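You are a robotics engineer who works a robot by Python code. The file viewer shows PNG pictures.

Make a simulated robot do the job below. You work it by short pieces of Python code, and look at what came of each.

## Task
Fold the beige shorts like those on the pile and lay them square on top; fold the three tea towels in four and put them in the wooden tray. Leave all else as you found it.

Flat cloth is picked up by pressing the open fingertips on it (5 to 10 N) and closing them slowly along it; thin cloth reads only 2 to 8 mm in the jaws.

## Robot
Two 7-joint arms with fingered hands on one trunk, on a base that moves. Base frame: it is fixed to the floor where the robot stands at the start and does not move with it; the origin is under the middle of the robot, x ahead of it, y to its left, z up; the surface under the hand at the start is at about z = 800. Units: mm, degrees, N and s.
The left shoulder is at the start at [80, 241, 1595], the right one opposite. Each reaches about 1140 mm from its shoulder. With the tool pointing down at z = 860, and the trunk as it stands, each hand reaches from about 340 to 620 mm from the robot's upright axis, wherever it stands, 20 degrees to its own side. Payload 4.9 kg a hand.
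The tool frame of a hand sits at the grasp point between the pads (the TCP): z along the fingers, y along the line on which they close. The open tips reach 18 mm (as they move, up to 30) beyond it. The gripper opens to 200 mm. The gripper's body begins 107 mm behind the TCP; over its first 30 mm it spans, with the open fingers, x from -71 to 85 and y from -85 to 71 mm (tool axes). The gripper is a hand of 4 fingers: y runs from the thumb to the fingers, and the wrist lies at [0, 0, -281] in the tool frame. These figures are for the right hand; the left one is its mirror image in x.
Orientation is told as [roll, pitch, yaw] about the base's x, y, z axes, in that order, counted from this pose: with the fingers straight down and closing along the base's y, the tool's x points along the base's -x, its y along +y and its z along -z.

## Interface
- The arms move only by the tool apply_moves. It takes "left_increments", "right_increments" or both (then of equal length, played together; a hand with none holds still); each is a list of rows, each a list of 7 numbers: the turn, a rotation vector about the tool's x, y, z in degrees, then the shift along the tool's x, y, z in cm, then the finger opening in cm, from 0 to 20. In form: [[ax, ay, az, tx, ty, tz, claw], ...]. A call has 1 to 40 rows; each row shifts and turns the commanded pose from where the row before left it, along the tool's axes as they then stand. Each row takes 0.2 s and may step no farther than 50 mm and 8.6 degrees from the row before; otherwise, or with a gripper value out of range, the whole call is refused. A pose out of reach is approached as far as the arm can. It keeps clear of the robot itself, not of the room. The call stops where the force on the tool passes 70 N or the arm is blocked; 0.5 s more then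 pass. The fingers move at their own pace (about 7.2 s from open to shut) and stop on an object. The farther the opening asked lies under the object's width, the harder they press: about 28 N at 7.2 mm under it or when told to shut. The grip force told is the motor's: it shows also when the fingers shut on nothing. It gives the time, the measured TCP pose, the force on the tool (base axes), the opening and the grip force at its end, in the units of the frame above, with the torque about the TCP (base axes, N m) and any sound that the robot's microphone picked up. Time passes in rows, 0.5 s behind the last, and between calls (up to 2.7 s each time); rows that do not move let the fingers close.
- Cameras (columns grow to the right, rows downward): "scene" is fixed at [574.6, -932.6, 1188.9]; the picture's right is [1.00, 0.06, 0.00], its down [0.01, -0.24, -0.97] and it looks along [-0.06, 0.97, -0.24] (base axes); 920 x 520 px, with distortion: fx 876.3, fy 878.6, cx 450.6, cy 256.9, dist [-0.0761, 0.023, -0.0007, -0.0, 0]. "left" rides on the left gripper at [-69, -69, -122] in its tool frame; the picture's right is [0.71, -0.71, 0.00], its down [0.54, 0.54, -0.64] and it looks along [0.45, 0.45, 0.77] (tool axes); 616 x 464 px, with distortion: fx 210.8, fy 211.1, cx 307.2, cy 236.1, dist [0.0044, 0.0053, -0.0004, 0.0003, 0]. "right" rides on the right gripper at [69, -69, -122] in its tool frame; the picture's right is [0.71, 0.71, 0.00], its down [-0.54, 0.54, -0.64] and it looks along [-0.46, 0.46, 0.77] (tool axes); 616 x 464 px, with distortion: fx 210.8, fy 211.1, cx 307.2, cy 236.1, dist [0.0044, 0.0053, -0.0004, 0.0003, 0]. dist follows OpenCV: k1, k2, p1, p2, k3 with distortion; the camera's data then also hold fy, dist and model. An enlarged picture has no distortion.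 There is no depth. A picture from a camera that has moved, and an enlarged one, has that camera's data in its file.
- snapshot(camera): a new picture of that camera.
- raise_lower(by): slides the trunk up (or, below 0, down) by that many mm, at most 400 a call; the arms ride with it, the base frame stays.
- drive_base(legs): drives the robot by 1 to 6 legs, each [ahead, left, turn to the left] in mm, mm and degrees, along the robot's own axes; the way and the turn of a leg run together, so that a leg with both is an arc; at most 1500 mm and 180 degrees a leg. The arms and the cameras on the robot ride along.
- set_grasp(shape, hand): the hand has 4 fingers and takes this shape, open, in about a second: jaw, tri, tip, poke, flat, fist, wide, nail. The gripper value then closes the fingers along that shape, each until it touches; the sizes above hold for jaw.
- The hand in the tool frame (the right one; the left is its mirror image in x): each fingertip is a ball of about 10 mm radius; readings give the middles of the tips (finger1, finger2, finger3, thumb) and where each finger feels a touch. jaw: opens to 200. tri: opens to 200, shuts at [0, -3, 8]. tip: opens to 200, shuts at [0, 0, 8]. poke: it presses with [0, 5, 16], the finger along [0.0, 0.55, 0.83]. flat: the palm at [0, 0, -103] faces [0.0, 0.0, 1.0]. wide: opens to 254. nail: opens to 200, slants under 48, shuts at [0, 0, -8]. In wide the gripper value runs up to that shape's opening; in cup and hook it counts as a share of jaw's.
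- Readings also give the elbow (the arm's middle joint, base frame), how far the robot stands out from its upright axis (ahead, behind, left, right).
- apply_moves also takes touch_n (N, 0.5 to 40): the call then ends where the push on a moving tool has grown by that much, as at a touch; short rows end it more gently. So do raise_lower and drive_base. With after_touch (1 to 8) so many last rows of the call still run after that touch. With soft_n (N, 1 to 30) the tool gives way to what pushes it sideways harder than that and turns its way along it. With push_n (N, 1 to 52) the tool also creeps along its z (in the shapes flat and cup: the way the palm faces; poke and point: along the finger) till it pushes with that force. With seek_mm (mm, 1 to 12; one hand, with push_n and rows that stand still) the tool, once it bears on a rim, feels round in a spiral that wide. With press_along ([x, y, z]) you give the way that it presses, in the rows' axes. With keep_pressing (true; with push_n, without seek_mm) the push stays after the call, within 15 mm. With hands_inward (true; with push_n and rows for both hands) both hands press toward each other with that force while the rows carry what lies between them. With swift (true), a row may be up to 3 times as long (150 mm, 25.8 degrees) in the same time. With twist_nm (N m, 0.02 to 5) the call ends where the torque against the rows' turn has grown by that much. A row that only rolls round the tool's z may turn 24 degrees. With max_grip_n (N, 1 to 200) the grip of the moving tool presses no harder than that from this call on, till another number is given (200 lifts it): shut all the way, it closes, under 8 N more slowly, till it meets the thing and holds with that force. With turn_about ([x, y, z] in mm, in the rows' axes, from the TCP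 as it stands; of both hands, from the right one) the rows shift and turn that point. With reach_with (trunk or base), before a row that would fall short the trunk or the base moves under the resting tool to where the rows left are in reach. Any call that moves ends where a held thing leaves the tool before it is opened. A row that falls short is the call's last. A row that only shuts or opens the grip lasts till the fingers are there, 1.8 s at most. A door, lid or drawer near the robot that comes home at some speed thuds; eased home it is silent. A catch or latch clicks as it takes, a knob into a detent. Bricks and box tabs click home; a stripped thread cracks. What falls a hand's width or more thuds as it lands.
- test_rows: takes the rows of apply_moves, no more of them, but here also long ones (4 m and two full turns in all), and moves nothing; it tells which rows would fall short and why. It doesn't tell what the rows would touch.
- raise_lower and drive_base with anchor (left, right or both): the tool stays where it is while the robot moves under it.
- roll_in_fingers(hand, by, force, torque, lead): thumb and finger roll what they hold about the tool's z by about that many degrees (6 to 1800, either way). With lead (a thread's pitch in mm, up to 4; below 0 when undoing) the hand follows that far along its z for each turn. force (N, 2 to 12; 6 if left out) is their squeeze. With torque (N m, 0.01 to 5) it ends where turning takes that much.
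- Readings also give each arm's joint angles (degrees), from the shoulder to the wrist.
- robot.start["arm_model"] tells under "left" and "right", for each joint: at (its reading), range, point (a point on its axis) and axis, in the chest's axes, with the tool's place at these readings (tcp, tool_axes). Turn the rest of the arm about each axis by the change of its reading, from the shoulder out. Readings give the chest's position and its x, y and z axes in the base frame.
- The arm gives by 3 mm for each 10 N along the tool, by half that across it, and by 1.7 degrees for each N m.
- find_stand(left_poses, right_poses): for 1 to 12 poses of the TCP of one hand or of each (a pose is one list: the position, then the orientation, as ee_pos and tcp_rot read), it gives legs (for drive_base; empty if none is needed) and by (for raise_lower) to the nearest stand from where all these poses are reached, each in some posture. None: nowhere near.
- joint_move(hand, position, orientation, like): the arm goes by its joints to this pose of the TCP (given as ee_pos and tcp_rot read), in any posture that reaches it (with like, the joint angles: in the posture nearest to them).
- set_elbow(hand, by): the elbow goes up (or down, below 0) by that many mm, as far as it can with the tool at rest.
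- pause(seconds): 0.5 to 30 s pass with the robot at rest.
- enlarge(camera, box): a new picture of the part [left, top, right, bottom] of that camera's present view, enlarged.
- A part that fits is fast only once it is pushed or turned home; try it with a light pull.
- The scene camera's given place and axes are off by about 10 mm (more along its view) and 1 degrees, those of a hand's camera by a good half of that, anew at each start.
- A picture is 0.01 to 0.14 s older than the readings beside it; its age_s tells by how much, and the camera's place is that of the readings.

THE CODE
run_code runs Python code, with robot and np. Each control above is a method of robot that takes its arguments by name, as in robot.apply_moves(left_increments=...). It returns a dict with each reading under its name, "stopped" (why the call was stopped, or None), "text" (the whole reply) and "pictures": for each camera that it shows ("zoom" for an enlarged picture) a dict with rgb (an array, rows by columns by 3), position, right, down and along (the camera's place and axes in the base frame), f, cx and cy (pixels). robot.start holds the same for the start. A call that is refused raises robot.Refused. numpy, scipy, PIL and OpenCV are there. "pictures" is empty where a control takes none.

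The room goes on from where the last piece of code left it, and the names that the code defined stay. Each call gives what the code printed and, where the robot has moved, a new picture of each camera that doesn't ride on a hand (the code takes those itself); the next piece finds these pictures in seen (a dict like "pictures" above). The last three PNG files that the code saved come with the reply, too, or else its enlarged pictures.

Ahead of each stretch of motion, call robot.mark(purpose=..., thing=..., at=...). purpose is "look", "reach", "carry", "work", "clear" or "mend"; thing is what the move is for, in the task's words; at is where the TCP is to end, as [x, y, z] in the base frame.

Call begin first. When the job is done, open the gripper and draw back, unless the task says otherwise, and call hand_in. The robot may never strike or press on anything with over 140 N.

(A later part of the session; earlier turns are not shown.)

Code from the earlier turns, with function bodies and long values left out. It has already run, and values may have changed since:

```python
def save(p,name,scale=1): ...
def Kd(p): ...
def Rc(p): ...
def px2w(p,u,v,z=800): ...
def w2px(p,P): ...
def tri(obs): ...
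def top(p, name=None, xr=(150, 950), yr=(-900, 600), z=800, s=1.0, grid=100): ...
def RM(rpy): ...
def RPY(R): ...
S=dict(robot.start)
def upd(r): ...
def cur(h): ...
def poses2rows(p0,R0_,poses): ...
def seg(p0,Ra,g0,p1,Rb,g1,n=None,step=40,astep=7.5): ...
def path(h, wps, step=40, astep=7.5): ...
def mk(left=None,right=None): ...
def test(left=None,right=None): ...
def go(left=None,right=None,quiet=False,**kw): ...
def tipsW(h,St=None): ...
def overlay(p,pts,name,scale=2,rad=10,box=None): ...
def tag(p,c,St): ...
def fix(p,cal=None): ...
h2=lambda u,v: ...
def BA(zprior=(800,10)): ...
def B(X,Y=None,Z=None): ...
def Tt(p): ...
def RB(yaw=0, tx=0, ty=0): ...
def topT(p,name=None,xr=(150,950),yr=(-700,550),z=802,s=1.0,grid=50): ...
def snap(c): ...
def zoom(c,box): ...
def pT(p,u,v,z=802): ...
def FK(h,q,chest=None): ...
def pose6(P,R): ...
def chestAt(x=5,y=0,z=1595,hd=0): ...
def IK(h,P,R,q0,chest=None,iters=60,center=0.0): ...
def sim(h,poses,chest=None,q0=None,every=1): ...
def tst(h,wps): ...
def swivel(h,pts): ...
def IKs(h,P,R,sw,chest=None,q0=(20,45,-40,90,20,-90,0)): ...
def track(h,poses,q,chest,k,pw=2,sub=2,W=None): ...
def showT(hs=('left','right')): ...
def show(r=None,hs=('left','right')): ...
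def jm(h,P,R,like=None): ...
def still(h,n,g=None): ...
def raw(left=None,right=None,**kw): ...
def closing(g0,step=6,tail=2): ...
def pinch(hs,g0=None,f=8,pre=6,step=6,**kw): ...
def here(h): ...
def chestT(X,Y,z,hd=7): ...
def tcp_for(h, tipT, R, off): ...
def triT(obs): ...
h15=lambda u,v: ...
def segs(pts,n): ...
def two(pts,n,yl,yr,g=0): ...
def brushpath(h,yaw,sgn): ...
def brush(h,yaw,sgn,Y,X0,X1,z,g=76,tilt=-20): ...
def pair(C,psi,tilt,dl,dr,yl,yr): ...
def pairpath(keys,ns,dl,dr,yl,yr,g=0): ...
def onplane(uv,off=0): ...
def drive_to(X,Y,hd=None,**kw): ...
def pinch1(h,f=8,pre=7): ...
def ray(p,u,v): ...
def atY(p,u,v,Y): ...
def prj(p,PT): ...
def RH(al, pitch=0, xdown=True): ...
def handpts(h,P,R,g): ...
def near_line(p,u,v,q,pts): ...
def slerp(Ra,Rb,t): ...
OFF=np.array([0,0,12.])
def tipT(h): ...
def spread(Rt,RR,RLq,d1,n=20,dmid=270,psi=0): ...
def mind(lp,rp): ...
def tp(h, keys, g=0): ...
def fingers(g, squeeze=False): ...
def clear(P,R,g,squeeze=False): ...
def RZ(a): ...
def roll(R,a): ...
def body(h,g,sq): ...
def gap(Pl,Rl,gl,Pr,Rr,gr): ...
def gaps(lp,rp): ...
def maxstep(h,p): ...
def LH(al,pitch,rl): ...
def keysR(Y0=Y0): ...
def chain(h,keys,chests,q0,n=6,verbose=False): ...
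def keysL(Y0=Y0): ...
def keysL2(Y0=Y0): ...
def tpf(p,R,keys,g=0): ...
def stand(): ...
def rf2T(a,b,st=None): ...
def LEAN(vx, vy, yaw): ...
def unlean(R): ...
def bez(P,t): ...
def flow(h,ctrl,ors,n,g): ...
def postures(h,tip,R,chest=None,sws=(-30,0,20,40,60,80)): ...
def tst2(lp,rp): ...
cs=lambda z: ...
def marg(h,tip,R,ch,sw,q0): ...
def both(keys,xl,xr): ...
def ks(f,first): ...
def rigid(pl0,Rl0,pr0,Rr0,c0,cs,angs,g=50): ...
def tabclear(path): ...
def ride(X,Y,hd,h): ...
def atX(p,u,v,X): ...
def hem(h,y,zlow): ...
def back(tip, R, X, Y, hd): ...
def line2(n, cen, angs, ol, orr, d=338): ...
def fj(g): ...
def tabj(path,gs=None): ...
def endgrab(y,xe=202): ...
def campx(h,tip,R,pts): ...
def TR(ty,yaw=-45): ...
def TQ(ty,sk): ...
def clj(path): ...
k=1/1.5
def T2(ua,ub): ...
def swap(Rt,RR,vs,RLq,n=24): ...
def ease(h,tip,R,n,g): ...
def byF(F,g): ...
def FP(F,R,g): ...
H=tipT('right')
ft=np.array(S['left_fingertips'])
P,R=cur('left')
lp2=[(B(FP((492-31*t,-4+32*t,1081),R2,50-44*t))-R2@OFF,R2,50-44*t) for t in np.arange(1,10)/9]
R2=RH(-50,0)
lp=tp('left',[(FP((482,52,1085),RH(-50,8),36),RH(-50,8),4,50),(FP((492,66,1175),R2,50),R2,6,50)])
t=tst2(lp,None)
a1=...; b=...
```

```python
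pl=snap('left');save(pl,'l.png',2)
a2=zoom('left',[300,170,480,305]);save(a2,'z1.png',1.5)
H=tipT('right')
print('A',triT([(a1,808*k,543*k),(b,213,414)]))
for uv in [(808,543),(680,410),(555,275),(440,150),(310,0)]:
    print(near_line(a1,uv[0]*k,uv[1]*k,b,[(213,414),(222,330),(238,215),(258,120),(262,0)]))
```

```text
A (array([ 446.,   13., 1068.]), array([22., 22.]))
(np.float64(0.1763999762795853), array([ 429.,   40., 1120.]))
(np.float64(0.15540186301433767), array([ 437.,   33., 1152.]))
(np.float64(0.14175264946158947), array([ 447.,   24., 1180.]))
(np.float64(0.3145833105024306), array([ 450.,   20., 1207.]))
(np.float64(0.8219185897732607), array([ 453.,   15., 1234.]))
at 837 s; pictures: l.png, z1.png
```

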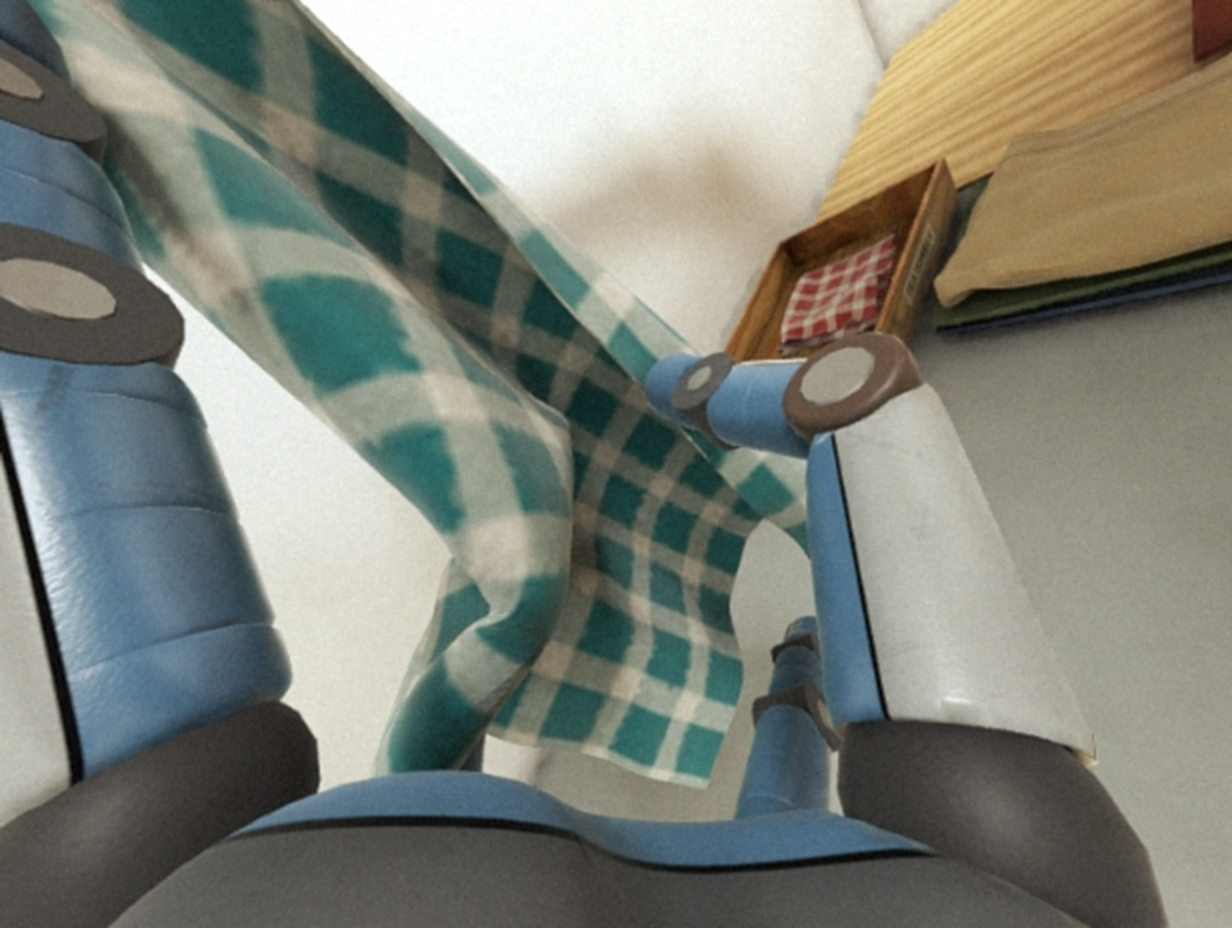

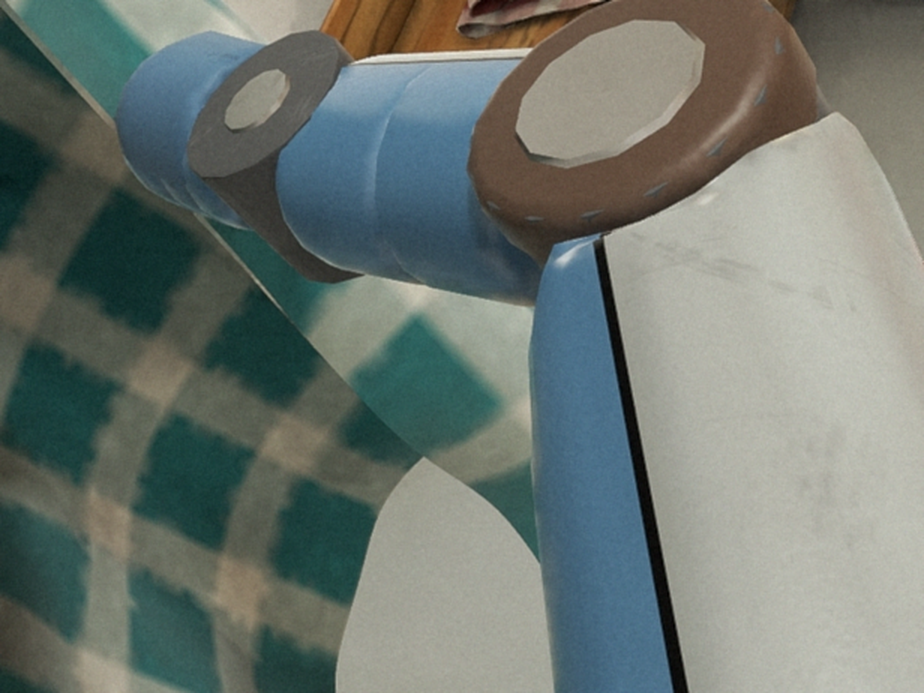

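```python
pe=[(310*k,0),(440*k,150*k),(555*k,275*k),(680*k,410*k),(808*k,543*k),(850*k,575*k),(900*k,628*k),(990*k,730*k)]
for uv in [(262,0),(258,120),(245,185),(235,250),(222,330),(215,380),(213,414)]:
    r=near_line(b,*uv,a1,pe);print(uv,r,round(np.linalg.norm(r[1]-H)))
for Y in (0,20,40,60):
    p=atY(b,213,414,Y);print(p.round(),round(np.linalg.norm(p-H)),np.round(prj(a1,p))*1.5,np.round(prj(pl,p))*2)
print('x12',triT([(a1,780*k,410*k),(b,280,280)]),triT([(a1,780*k,410*k),(b,262,368)]),triT([(a1,490*k,100*k),(b,305,188)]))
```

```text
(262, 0) (np.float64(0.08716575942990379), array([ 453.,   15., 1233.])) 172
(258, 120) (np.float64(0.2016801875086434), array([ 448.,   23., 1183.])) 221
(245, 185) (np.float64(0.1156931711837568), array([ 439.,   31., 1155.])) 250
(235, 250) (np.float64(0.10379943373936523), array([ 432.,   38., 1126.])) 280
(222, 330) (np.float64(0.08730211325422597), array([ 423.,   44., 1090.])) 318
(215, 380) (np.float64(0.8453489519083021), array([ 418.,   49., 1066.])) 342
(213, 414) (np.float64(4.414637233545149), array([ 421.,   44., 1052.])) 355
[ 430.    0. 1057.] 350 [1020.   526.5] [866. 512.]
[ 424.   20. 1054.] 352 [1030.5  618. ] [870. 554.]
[ 418.   40. 1051.] 357 [1041.   718.5] [876. 604.]
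[ 412.   60. 1048.] 362 [1053.  831.] [882. 656.]
x12 (array([ 458.,    6., 1114.]), array([3.1, 3.1])) (array([ 466.,  -12., 1087.]), array([11.3, 11.3])) (array([ 489.,  -30., 1174.]), array([18.9, 18.9]))
at 837 s; pictures: none, as the robot has not moved
```

```python
R2=RH(-50,0);R3=RH(-50,4)
lp=tp('left',[((465,4,1170),R2,5,28),((460,5,1150),R2,2,17),((452,10,1120),R2,3,14),((446,12,1080),R3,4,14)])
t=tst2(lp,None);print(t)
if t==['every row is in reach']:
    go(lp,None,quiet=True);showT(['left'])
    a1=zoom('left',[220,150,420,300]);save(a1,'z1.png',1.5)
    b=zoom('scene',[270,80,670,306]);save(b,'z2.png')
```

```text
['every row is in reach']
t 840.0 stopped: None baseT [-148.8 -270.2] 45.1 chest z 1720.3
  left [ 438.6   21.6 1079.9] [ -1.7 -85.9 -48.5] F [3.0, -2.2, -3.1] w 14.7 gf 0.1 elb [ -33.  174. 1395.] q [   6.   44. -102.   33.    2.   62.  132.]
at 840 s; pictures: scene, z1.png, z2.png
```

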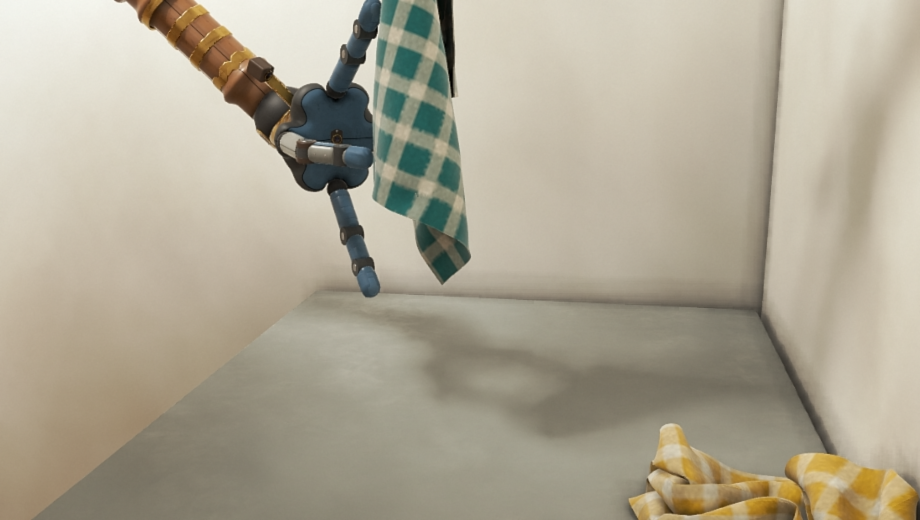

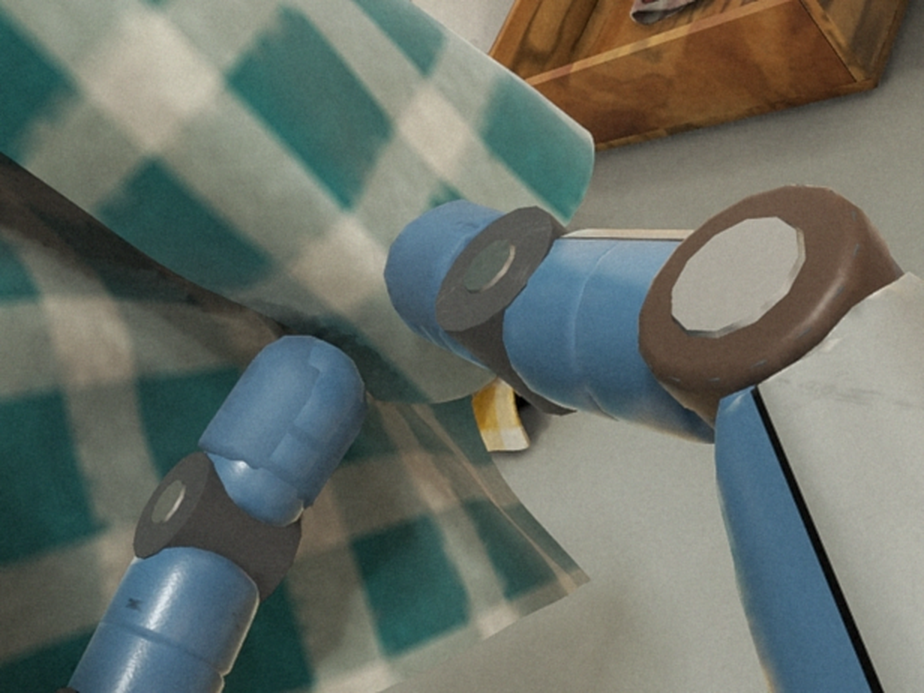

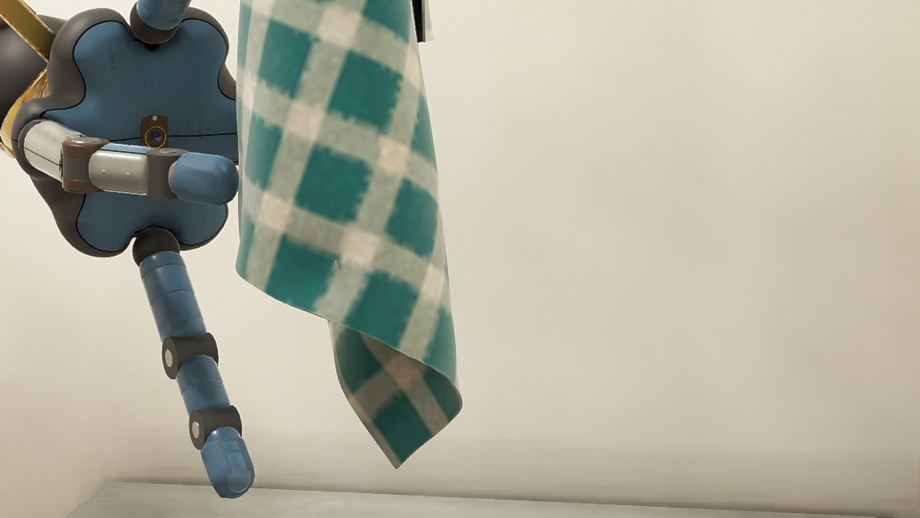

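```python
R2=RH(-42,6)
lp=tp('left',[(FP((472,48,1081),R2,40),R2,4,46),(FP((500,46,1081),R2,46),R2,3,46),(FP((510,30,1081),R2,46),R2,3,46)])
t=tst2(lp,None);print(t);sim('left',lp,every=40)
if t==['every row is in reach']:
    go(lp,None,quiet=True);showT(['left'])
    a1=zoom('left',[220,150,420,300]);save(a1,'z1.png',1.5)
    b=zoom('scene',[270,80,670,306]);save(b,'z2.png')
```

```text
['every row is in reach']
left [ 440.   24. 1080.] err 0 0 q [   7.   44. -102.   35.    2.   59.  132.] elbT [ -37.  177. 1393.]
left [ 482.   11. 1082.] err 0 0 q [  5.  43. -99.  37.   4.  50. 131.] elbT [ -30.  167. 1391.]
t 844.5 stopped: None baseT [-148.8 -270.2] 45.1 chest z 1720.3
  left [ 481.6   10.8 1082.4] [  1.3 -84.1 -43.2] F [1.6, -2.8, -2.0] w 45.6 gf 0.1 elb [ -40.  173. 1390.] q [  7.  43. -99.  40.   3.  49. 131.]
at 845 s; pictures: scene, z1.png, z2.png
```

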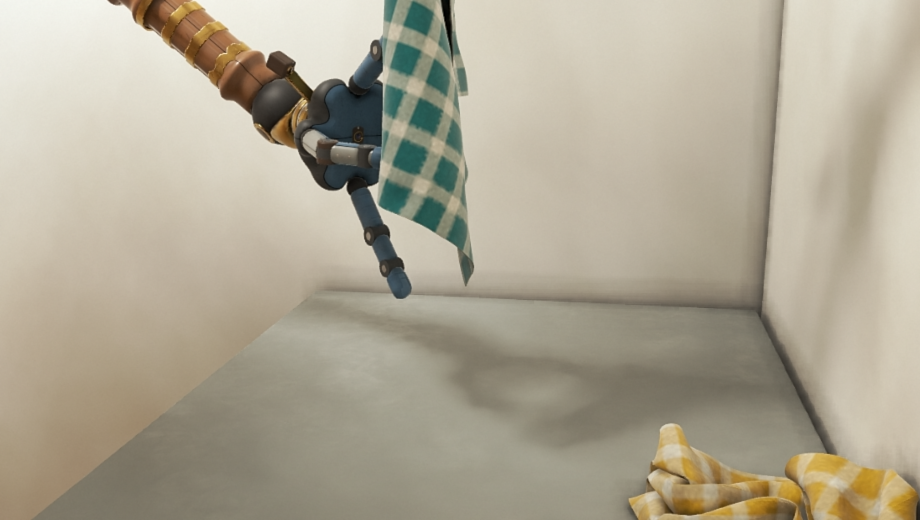

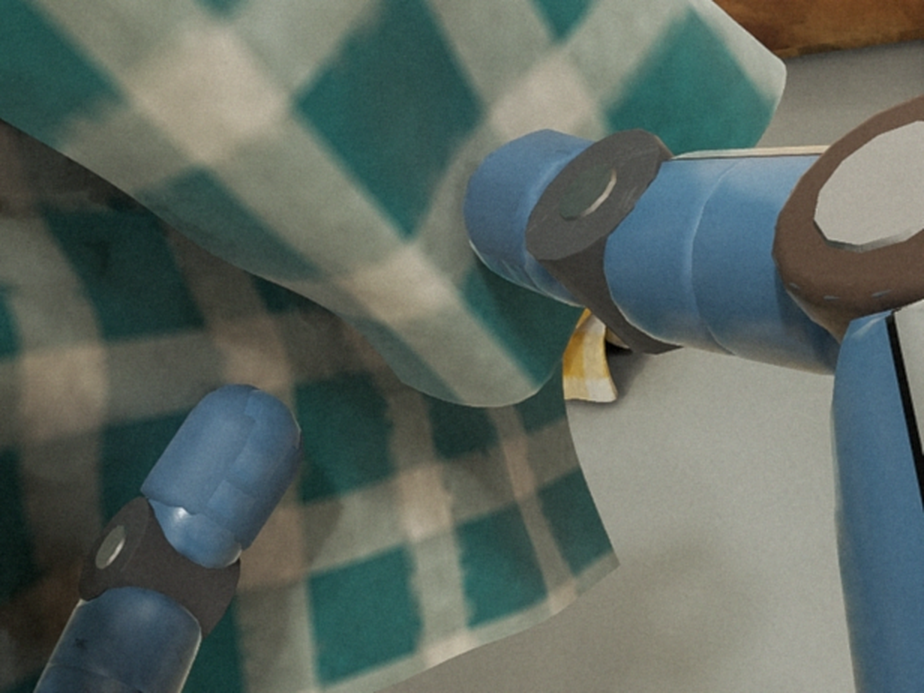

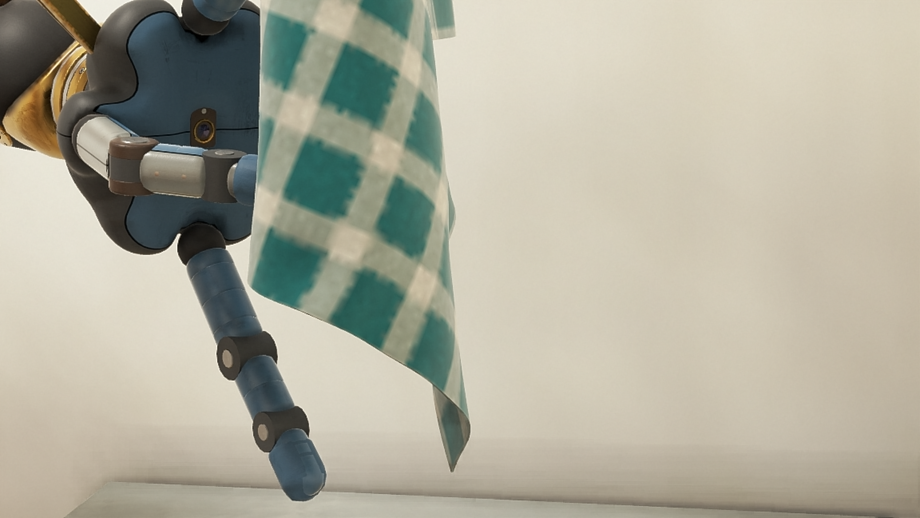

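```python
P,R=cur('left');Th=Tt(P+R@np.array(S['left_fingertips'][3]));print(Th)
lp=[]
for i in range(1,9):
    t=i/8;g=46-40*t;Q=RH(-42-10*t,6+3*t);c=Th+np.array([4,6,-4])*t+Tt(Q[:,1])*(g/2+10)+Tt(Q[:,2])*4
    lp.append((B(c)-Q@OFF,Q,g))
lp+=[(lp[-1][0],lp[-1][1],0)]*2
t=tst2(lp,None);print(t)
if t==['every row is in reach']:
    go(lp,None,quiet=True);showT(['left']);print(S['left_fingertips'])
    a1=zoom('left',[220,150,420,300]);save(a1,'z1.png',1.5)
    b=zoom('scene',[270,80,670,306]);save(b,'z2.png')
```

```text
[ 465.8  -18.8 1082.1]
['every row is in reach']
t 849.6 stopped: None baseT [-148.8 -270.2] 45.1 chest z 1720.3
  left [ 474.7    1.6 1079.6] [ -1.8 -81.2 -50. ] F [1.1, -1.0, -2.6] w 7.6 gf 28.2 elb [   2.  153. 1409.] q [  -2.   47. -101.   28.    2.   60.  136.]
[[-116.0, 0.0, 6.0], [-0.3, 4.4, 3.4], [115.3, 0.0, 5.9], [0.3, -12.2, 7.0]]
at 850 s; pictures: scene, z1.png, z2.png
```

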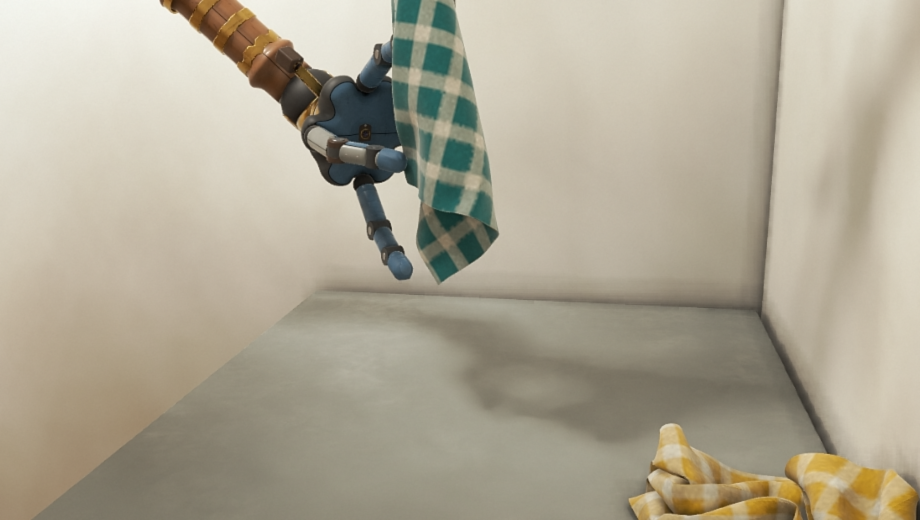

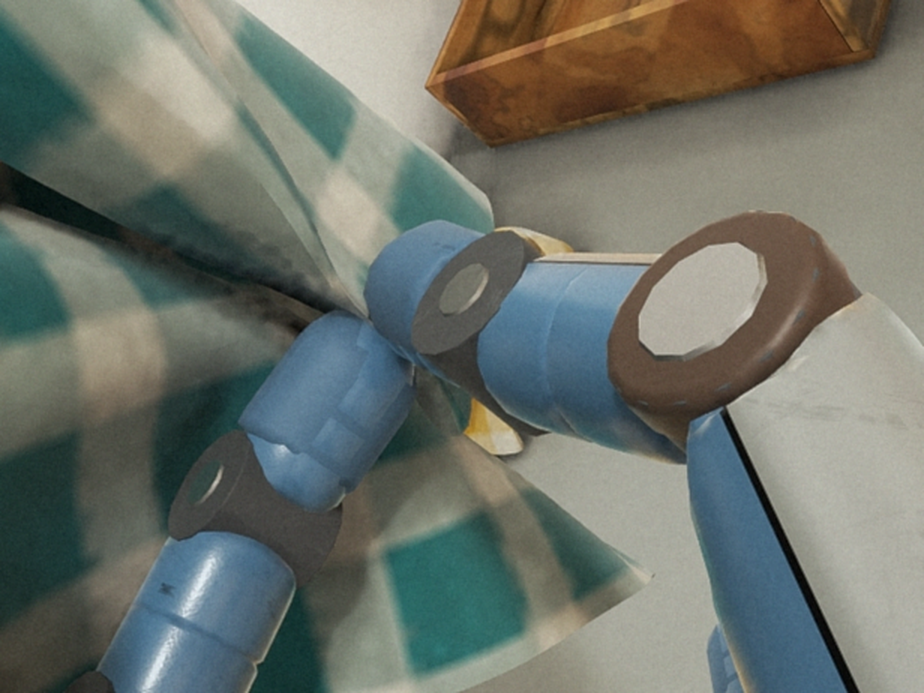

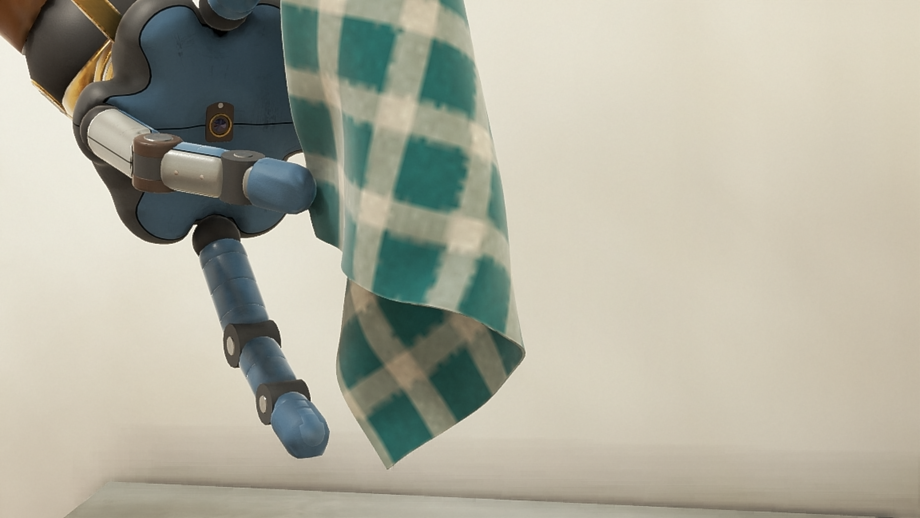

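```python
showT();print(S['left_fingertips'],S['right_fingertips'])
a1=zoom('left',[250,170,370,260]);save(a1,'z1.png',1.5)
b=zoom('scene',[330,100,530,213]);save(b,'z2.png')
```

```text
t 849.6 stopped: None baseT [-148.8 -270.2] 45.1 chest z 1720.3
  left [ 474.7    1.6 1079.6] [ -1.8 -81.2 -50. ] F [1.1, -1.0, -2.6] w 7.6 gf 28.2 elb [   2.  153. 1409.] q [  -2.   47. -101.   28.    2.   60.  136.]
  right [ 495.7   21.4 1405.6] [62.  -0.2 29.6] F [-2.5, -1.8, 2.4] w 0.0 gf 28.4 elb [ 442. -575. 1539.] q [ 79.  66. -94. 105. 119. -56. -65.]
[[-116.0, 0.0, 6.0], [-0.3, 4.4, 3.4], [115.3, 0.0, 5.9], [0.3, -12.2, 7.0]] [[116.4, 0.5, 6.9], [0.4, 10.8, 12.9], [-122.1, -0.7, 4.5], [-0.3, -3.3, 9.6]]
at 850 s; pictures: z1.png, z2.png
```

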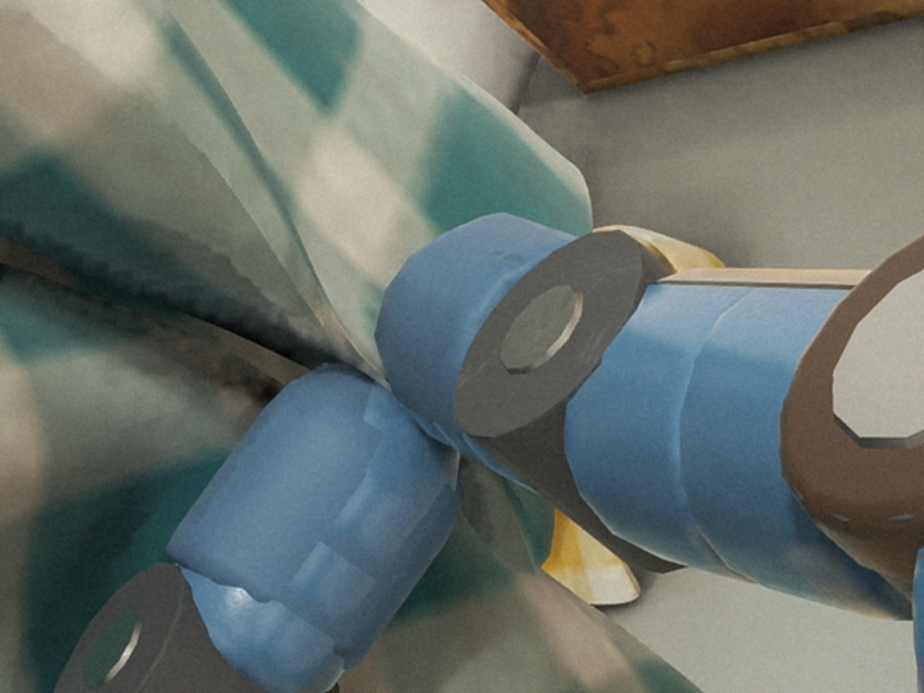

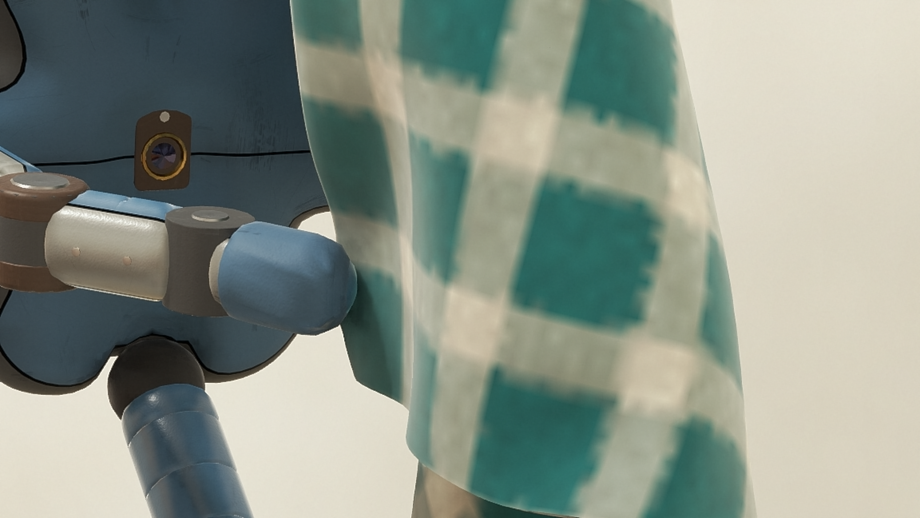

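```python
lp,rp=spread((518,20,1125),RB(0,0,15),RB(0,8,12),326,n=22,dmid=295,psi=90)
print(gaps(lp,rp),tst2(lp,rp),maxstep('left',lp),maxstep('right',rp))
sim('left',lp,every=5);sim('right',rp,every=7)
print([round(Tt(p[0])[2]) for p in lp]);print([tabclear([p]) for p in lp])
```

```text
[150, 150, 150, 151, 150, 141, 131, 122, 113, 104, 95, 87, 79, 72, 65, 58, 51, 45, 41, 40, 42, 48] ['every row is in reach'] (22, np.float64(4.2)) (12, np.float64(2.5))
left [ 453.    1. 1074.] err 0 0 q [   9.   47. -107.   43.   -2.   48.  138.] elbT [ -33.  197. 1410.]
left [ 360.    2. 1061.] err 0 0 q [  30.   56. -126.   83.   -4.    8.  148.] elbT [-130.  297. 1449.]
left [ 286.    5. 1067.] err 0 0 q [  29.   66. -135.  104.    5.  -24.  155.] elbT [-122.  335. 1510.]
left [ 230.    9. 1088.] err 0 0 q [  23.   72. -134.  116.   21.  -52.  160.] elbT [ -70.  335. 1553.]
left [ 195.   16. 1127.] err 0 0 q [  14.   75. -127.  119.   42.  -73.  165.] elbT [ -10.  310. 1580.]
left [ 190.   18. 1137.] err 0 0 q [  12.   76. -126.  118.   47.  -77.  165.] elbT [   2.  304. 1585.]
right [ 497.   21. 1393.] err 0 0 q [ 79.  67. -95. 105. 117. -54. -63.] elbT [ 449. -573. 1543.]
right [ 504.   19. 1308.] err 0 0 q [  75.   75. -106.  107.  102.  -44.  -43.] elbT [ 475. -559. 1591.]
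right [ 511.   18. 1223.] err 0 0 q [  66.   80. -115.  106.   83.  -41.  -15.] elbT [ 505. -501. 1622.]
right [ 518.   17. 1137.] err 0 0 q [  55.   78. -120.   99.   69.  -48.    7.] elbT [ 516. -421. 1604.]
[1074, 1070, 1067, 1064, 1062, 1061, 1061, 1062, 1063, 1064, 1067, 1070, 1073, 1078, 1083, 1088, 1095, 1102, 1109, 1118, 1127, 1137]
[116, 115, 115, 116, 118, 122, 127, 133, 140, 149, 159, 173, 188, 205, 222, 240, 258, 275, 282, 291, 299, 309]
at 850 s; pictures: scene
```

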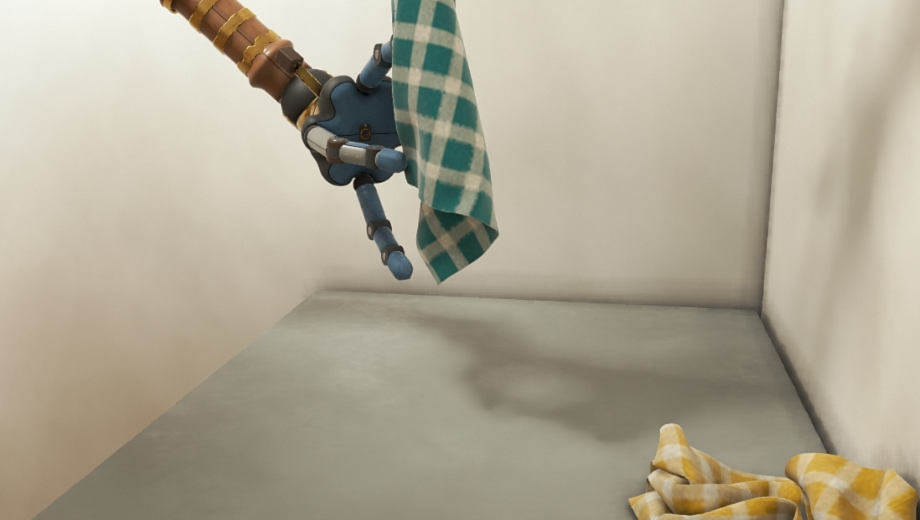

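```python
robot.mark(purpose='work',thing='green tea towel',at=list(map(float,B(192,20,1125))))
go(lp,rp,quiet=True);showT();print(S['left_fingertips'],S['right_fingertips'])
pl=snap('left');save(pl,'l.png',2);pr=snap('right');save(pr,'r.png',2)
```

```text
t 855.6 stopped: None baseT [-148.8 -270.2] 45.1 chest z 1720.3
  left [ 191.1   17.9 1136.1] [12.  -7.9 -0.8] F [0.1, -0.1, -0.7] w 7.8 gf 28.5 elb [ -85.  295. 1474.] q [  23.   59. -117.  119.   37.  -91.  151.]
  right [ 517.4   15.7 1136.3] [14.7  0.2  0.4] F [-2.1, -0.7, 1.6] w 0.0 gf 27.3 elb [ 513. -424. 1608.] q [  56.   78. -120.   99.   69.  -49.    7.]
[[-116.0, 0.0, 6.0], [-0.3, 4.4, 3.4], [115.3, 0.0, 5.9], [0.3, -12.2, 7.0]] [[116.4, 0.5, 6.9], [0.3, 12.1, 14.0], [-122.1, -0.7, 4.5], [-0.4, -2.3, 7.4]]
at 856 s; pictures: scene, l.png, r.png
```

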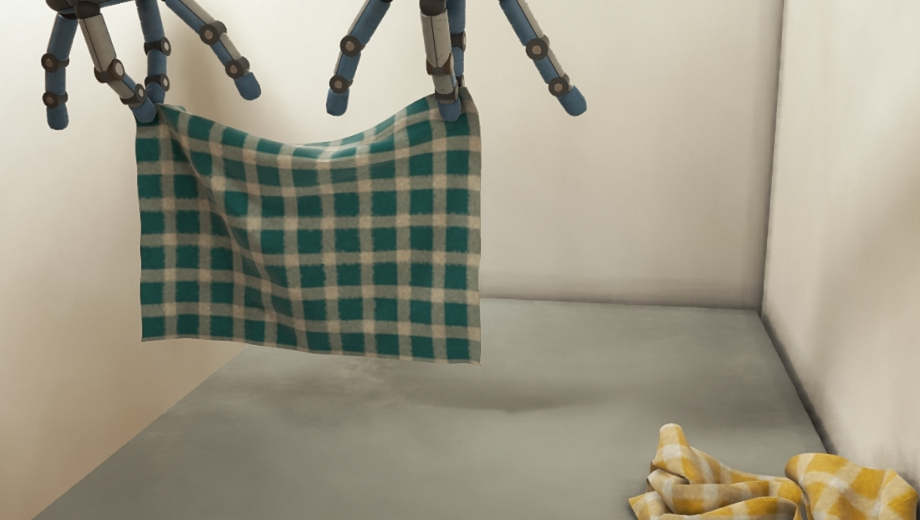

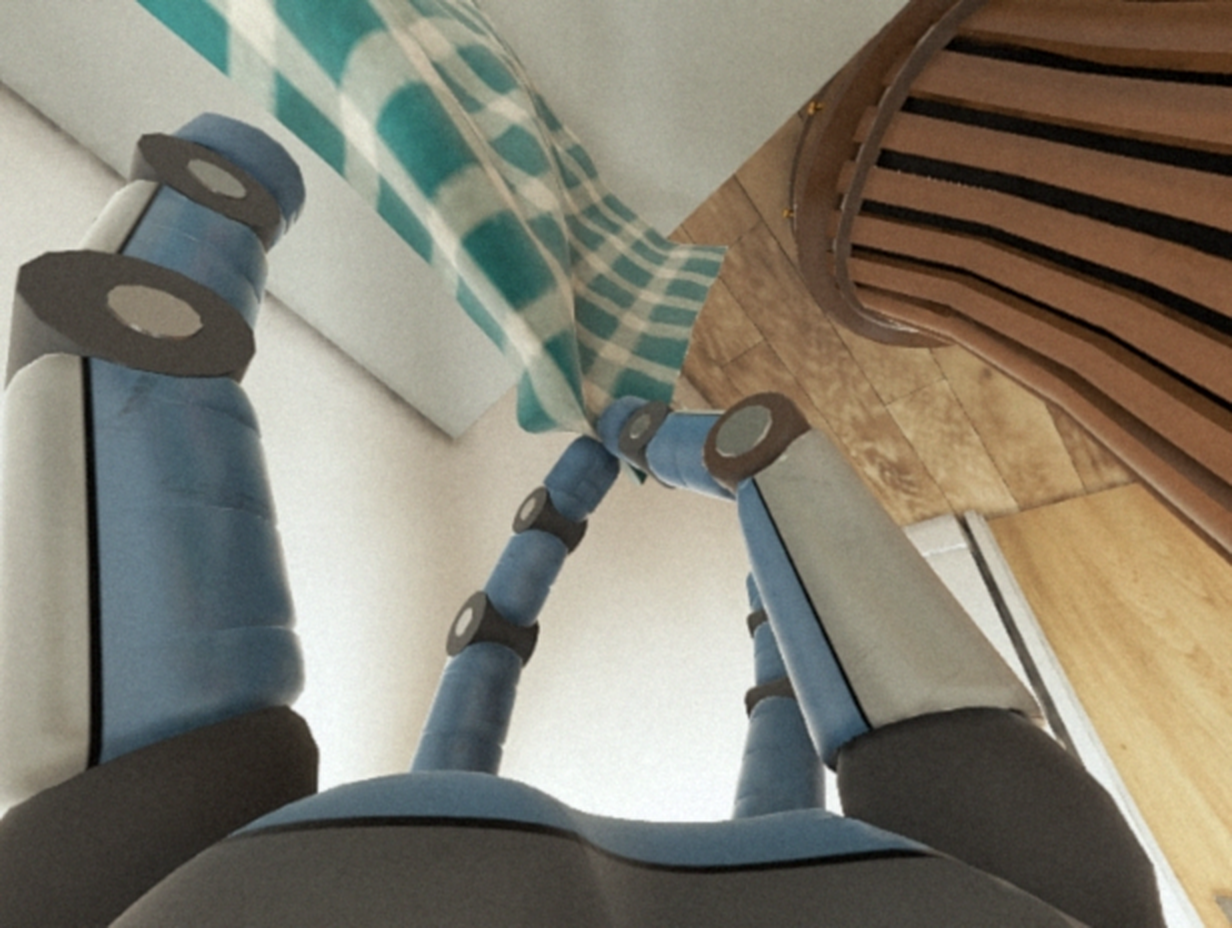

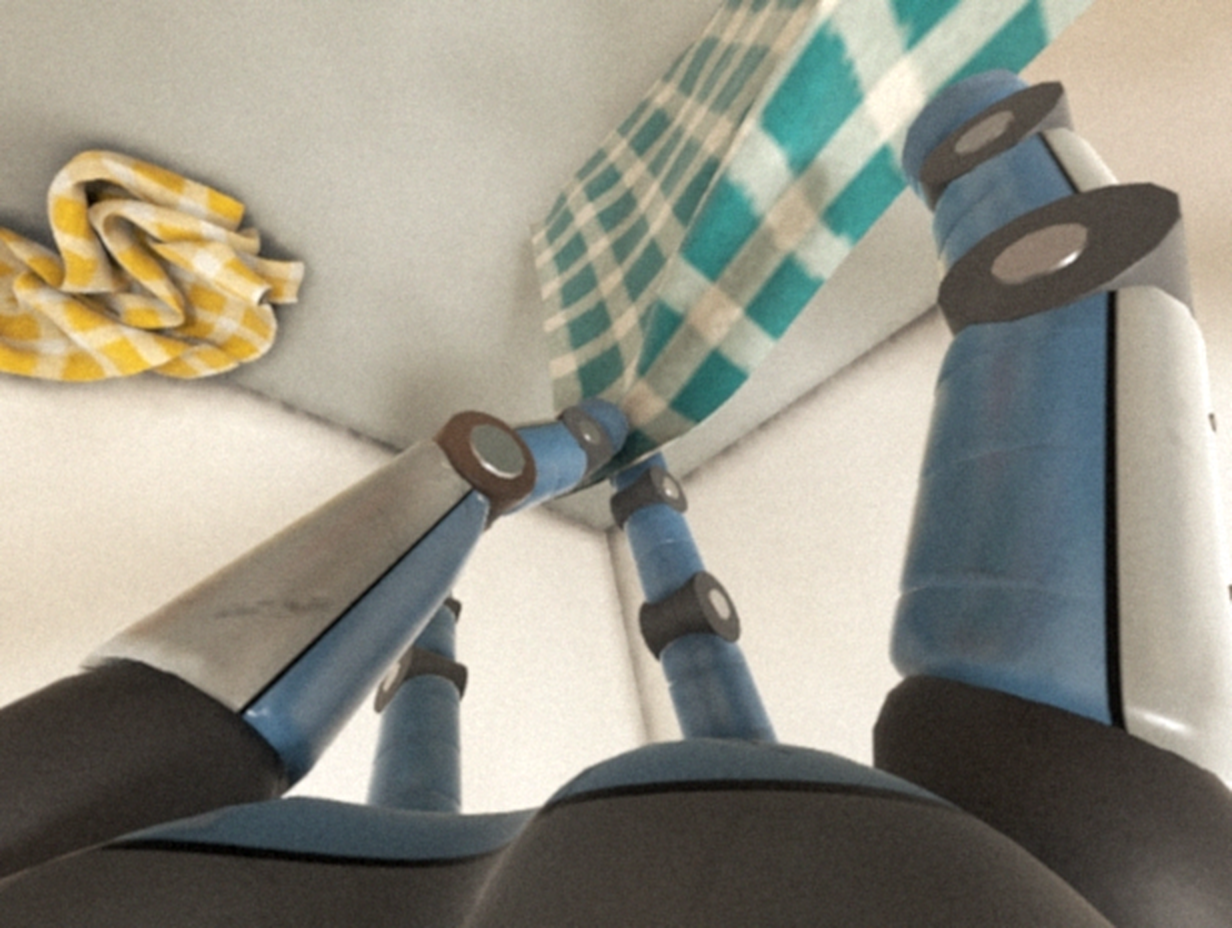

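```python
b=zoom('scene',[100,70,520,375]);save(b,'z2.png')
ps=snap('scene');pl=snap('left');pr=snap('right')
print('BL',triT([(ps,143,341),(pl,364,123)]),'BR',triT([(ps,480,362),(pr,266,117)]))
for nm,uv in [('BL',(143,341)),('BR',(480,362)),('TL',(136,130)),('TR',(480,115)),('sag',(310,158))]: print(nm,atY(ps,*uv,20).round())
print(tipT('left'),tipT('right'))
```

```text
BL (array([174.,  -7., 876.]), array([0.2, 0.2])) BR (array([548.,  31., 862.]), array([3., 3.]))
BL [158.  20. 865.]
BR [547.  20. 865.]
TL [ 173.   20. 1104.]
TR [ 547.   20. 1121.]
sag [ 369.   20. 1077.]
[ 192.8   20.4 1124.5] [ 517.4   18.7 1124.7]
at 857 s; pictures: z2.png
```

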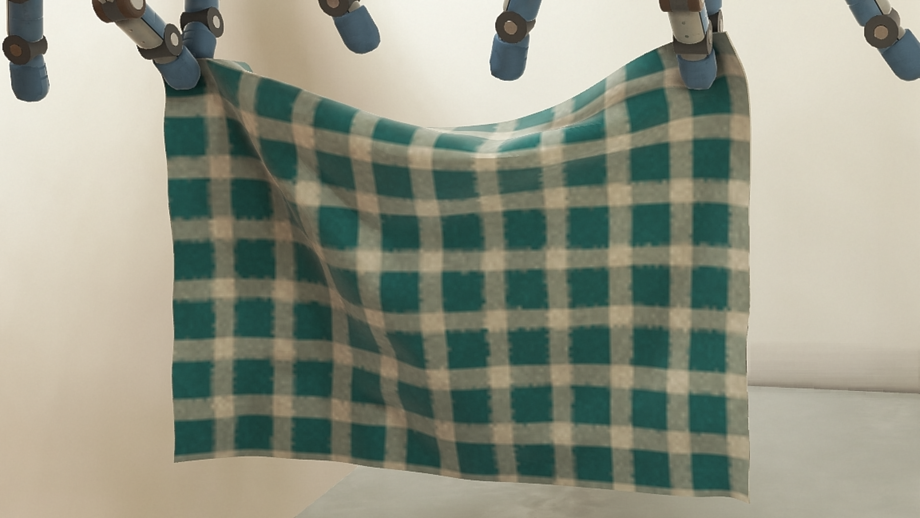

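```python
lp=tp('left',[((184,20,1078),RB(0,8,20),5,0)]);rp=tp('right',[((524,20,1090),RB(0,0,24),5,0)])
t=tst2(lp,rp);print(t)
if t==['every row is in reach']:
    go(lp,rp,quiet=True);showT();print(S['left_fingertips'],S['right_fingertips'])
    b=zoom('scene',[100,100,520,405]);save(b,'z2.png')
    pl=snap('left');save(pl,'l.png',2);pr=snap('right');save(pr,'r.png',2)
```

```text
['every row is in reach']
t 858.1 stopped: None baseT [-148.8 -270.2] 45.1 chest z 1719.3
  left [ 182.4   15.9 1089. ] [20.5 -8.  -1.7] F [0.9, -1.9, -0.8] w 7.8 gf 27.8 elb [ -62.  266. 1454.] q [  18.   56. -122.  113.   30.  -95.  155.]
  right [ 523.6   15.1 1100.7] [24.3  0.1 -0.2] F [-1.9, -1.0, 1.5] w 0.0 gf 27.8 elb [ 496. -461. 1567.] q [  61.   73. -122.   98.   64.  -38.    4.]
[[-116.0, 0.0, 6.0], [-0.3, 4.4, 3.4], [115.3, 0.0, 5.9], [0.3, -12.2, 7.0]] [[116.4, 0.5, 6.9], [0.3, 12.1, 14.0], [-122.1, -0.7, 4.5], [-0.4, -2.3, 7.4]]
at 859 s; pictures: scene, z2.png, l.png, r.png
```

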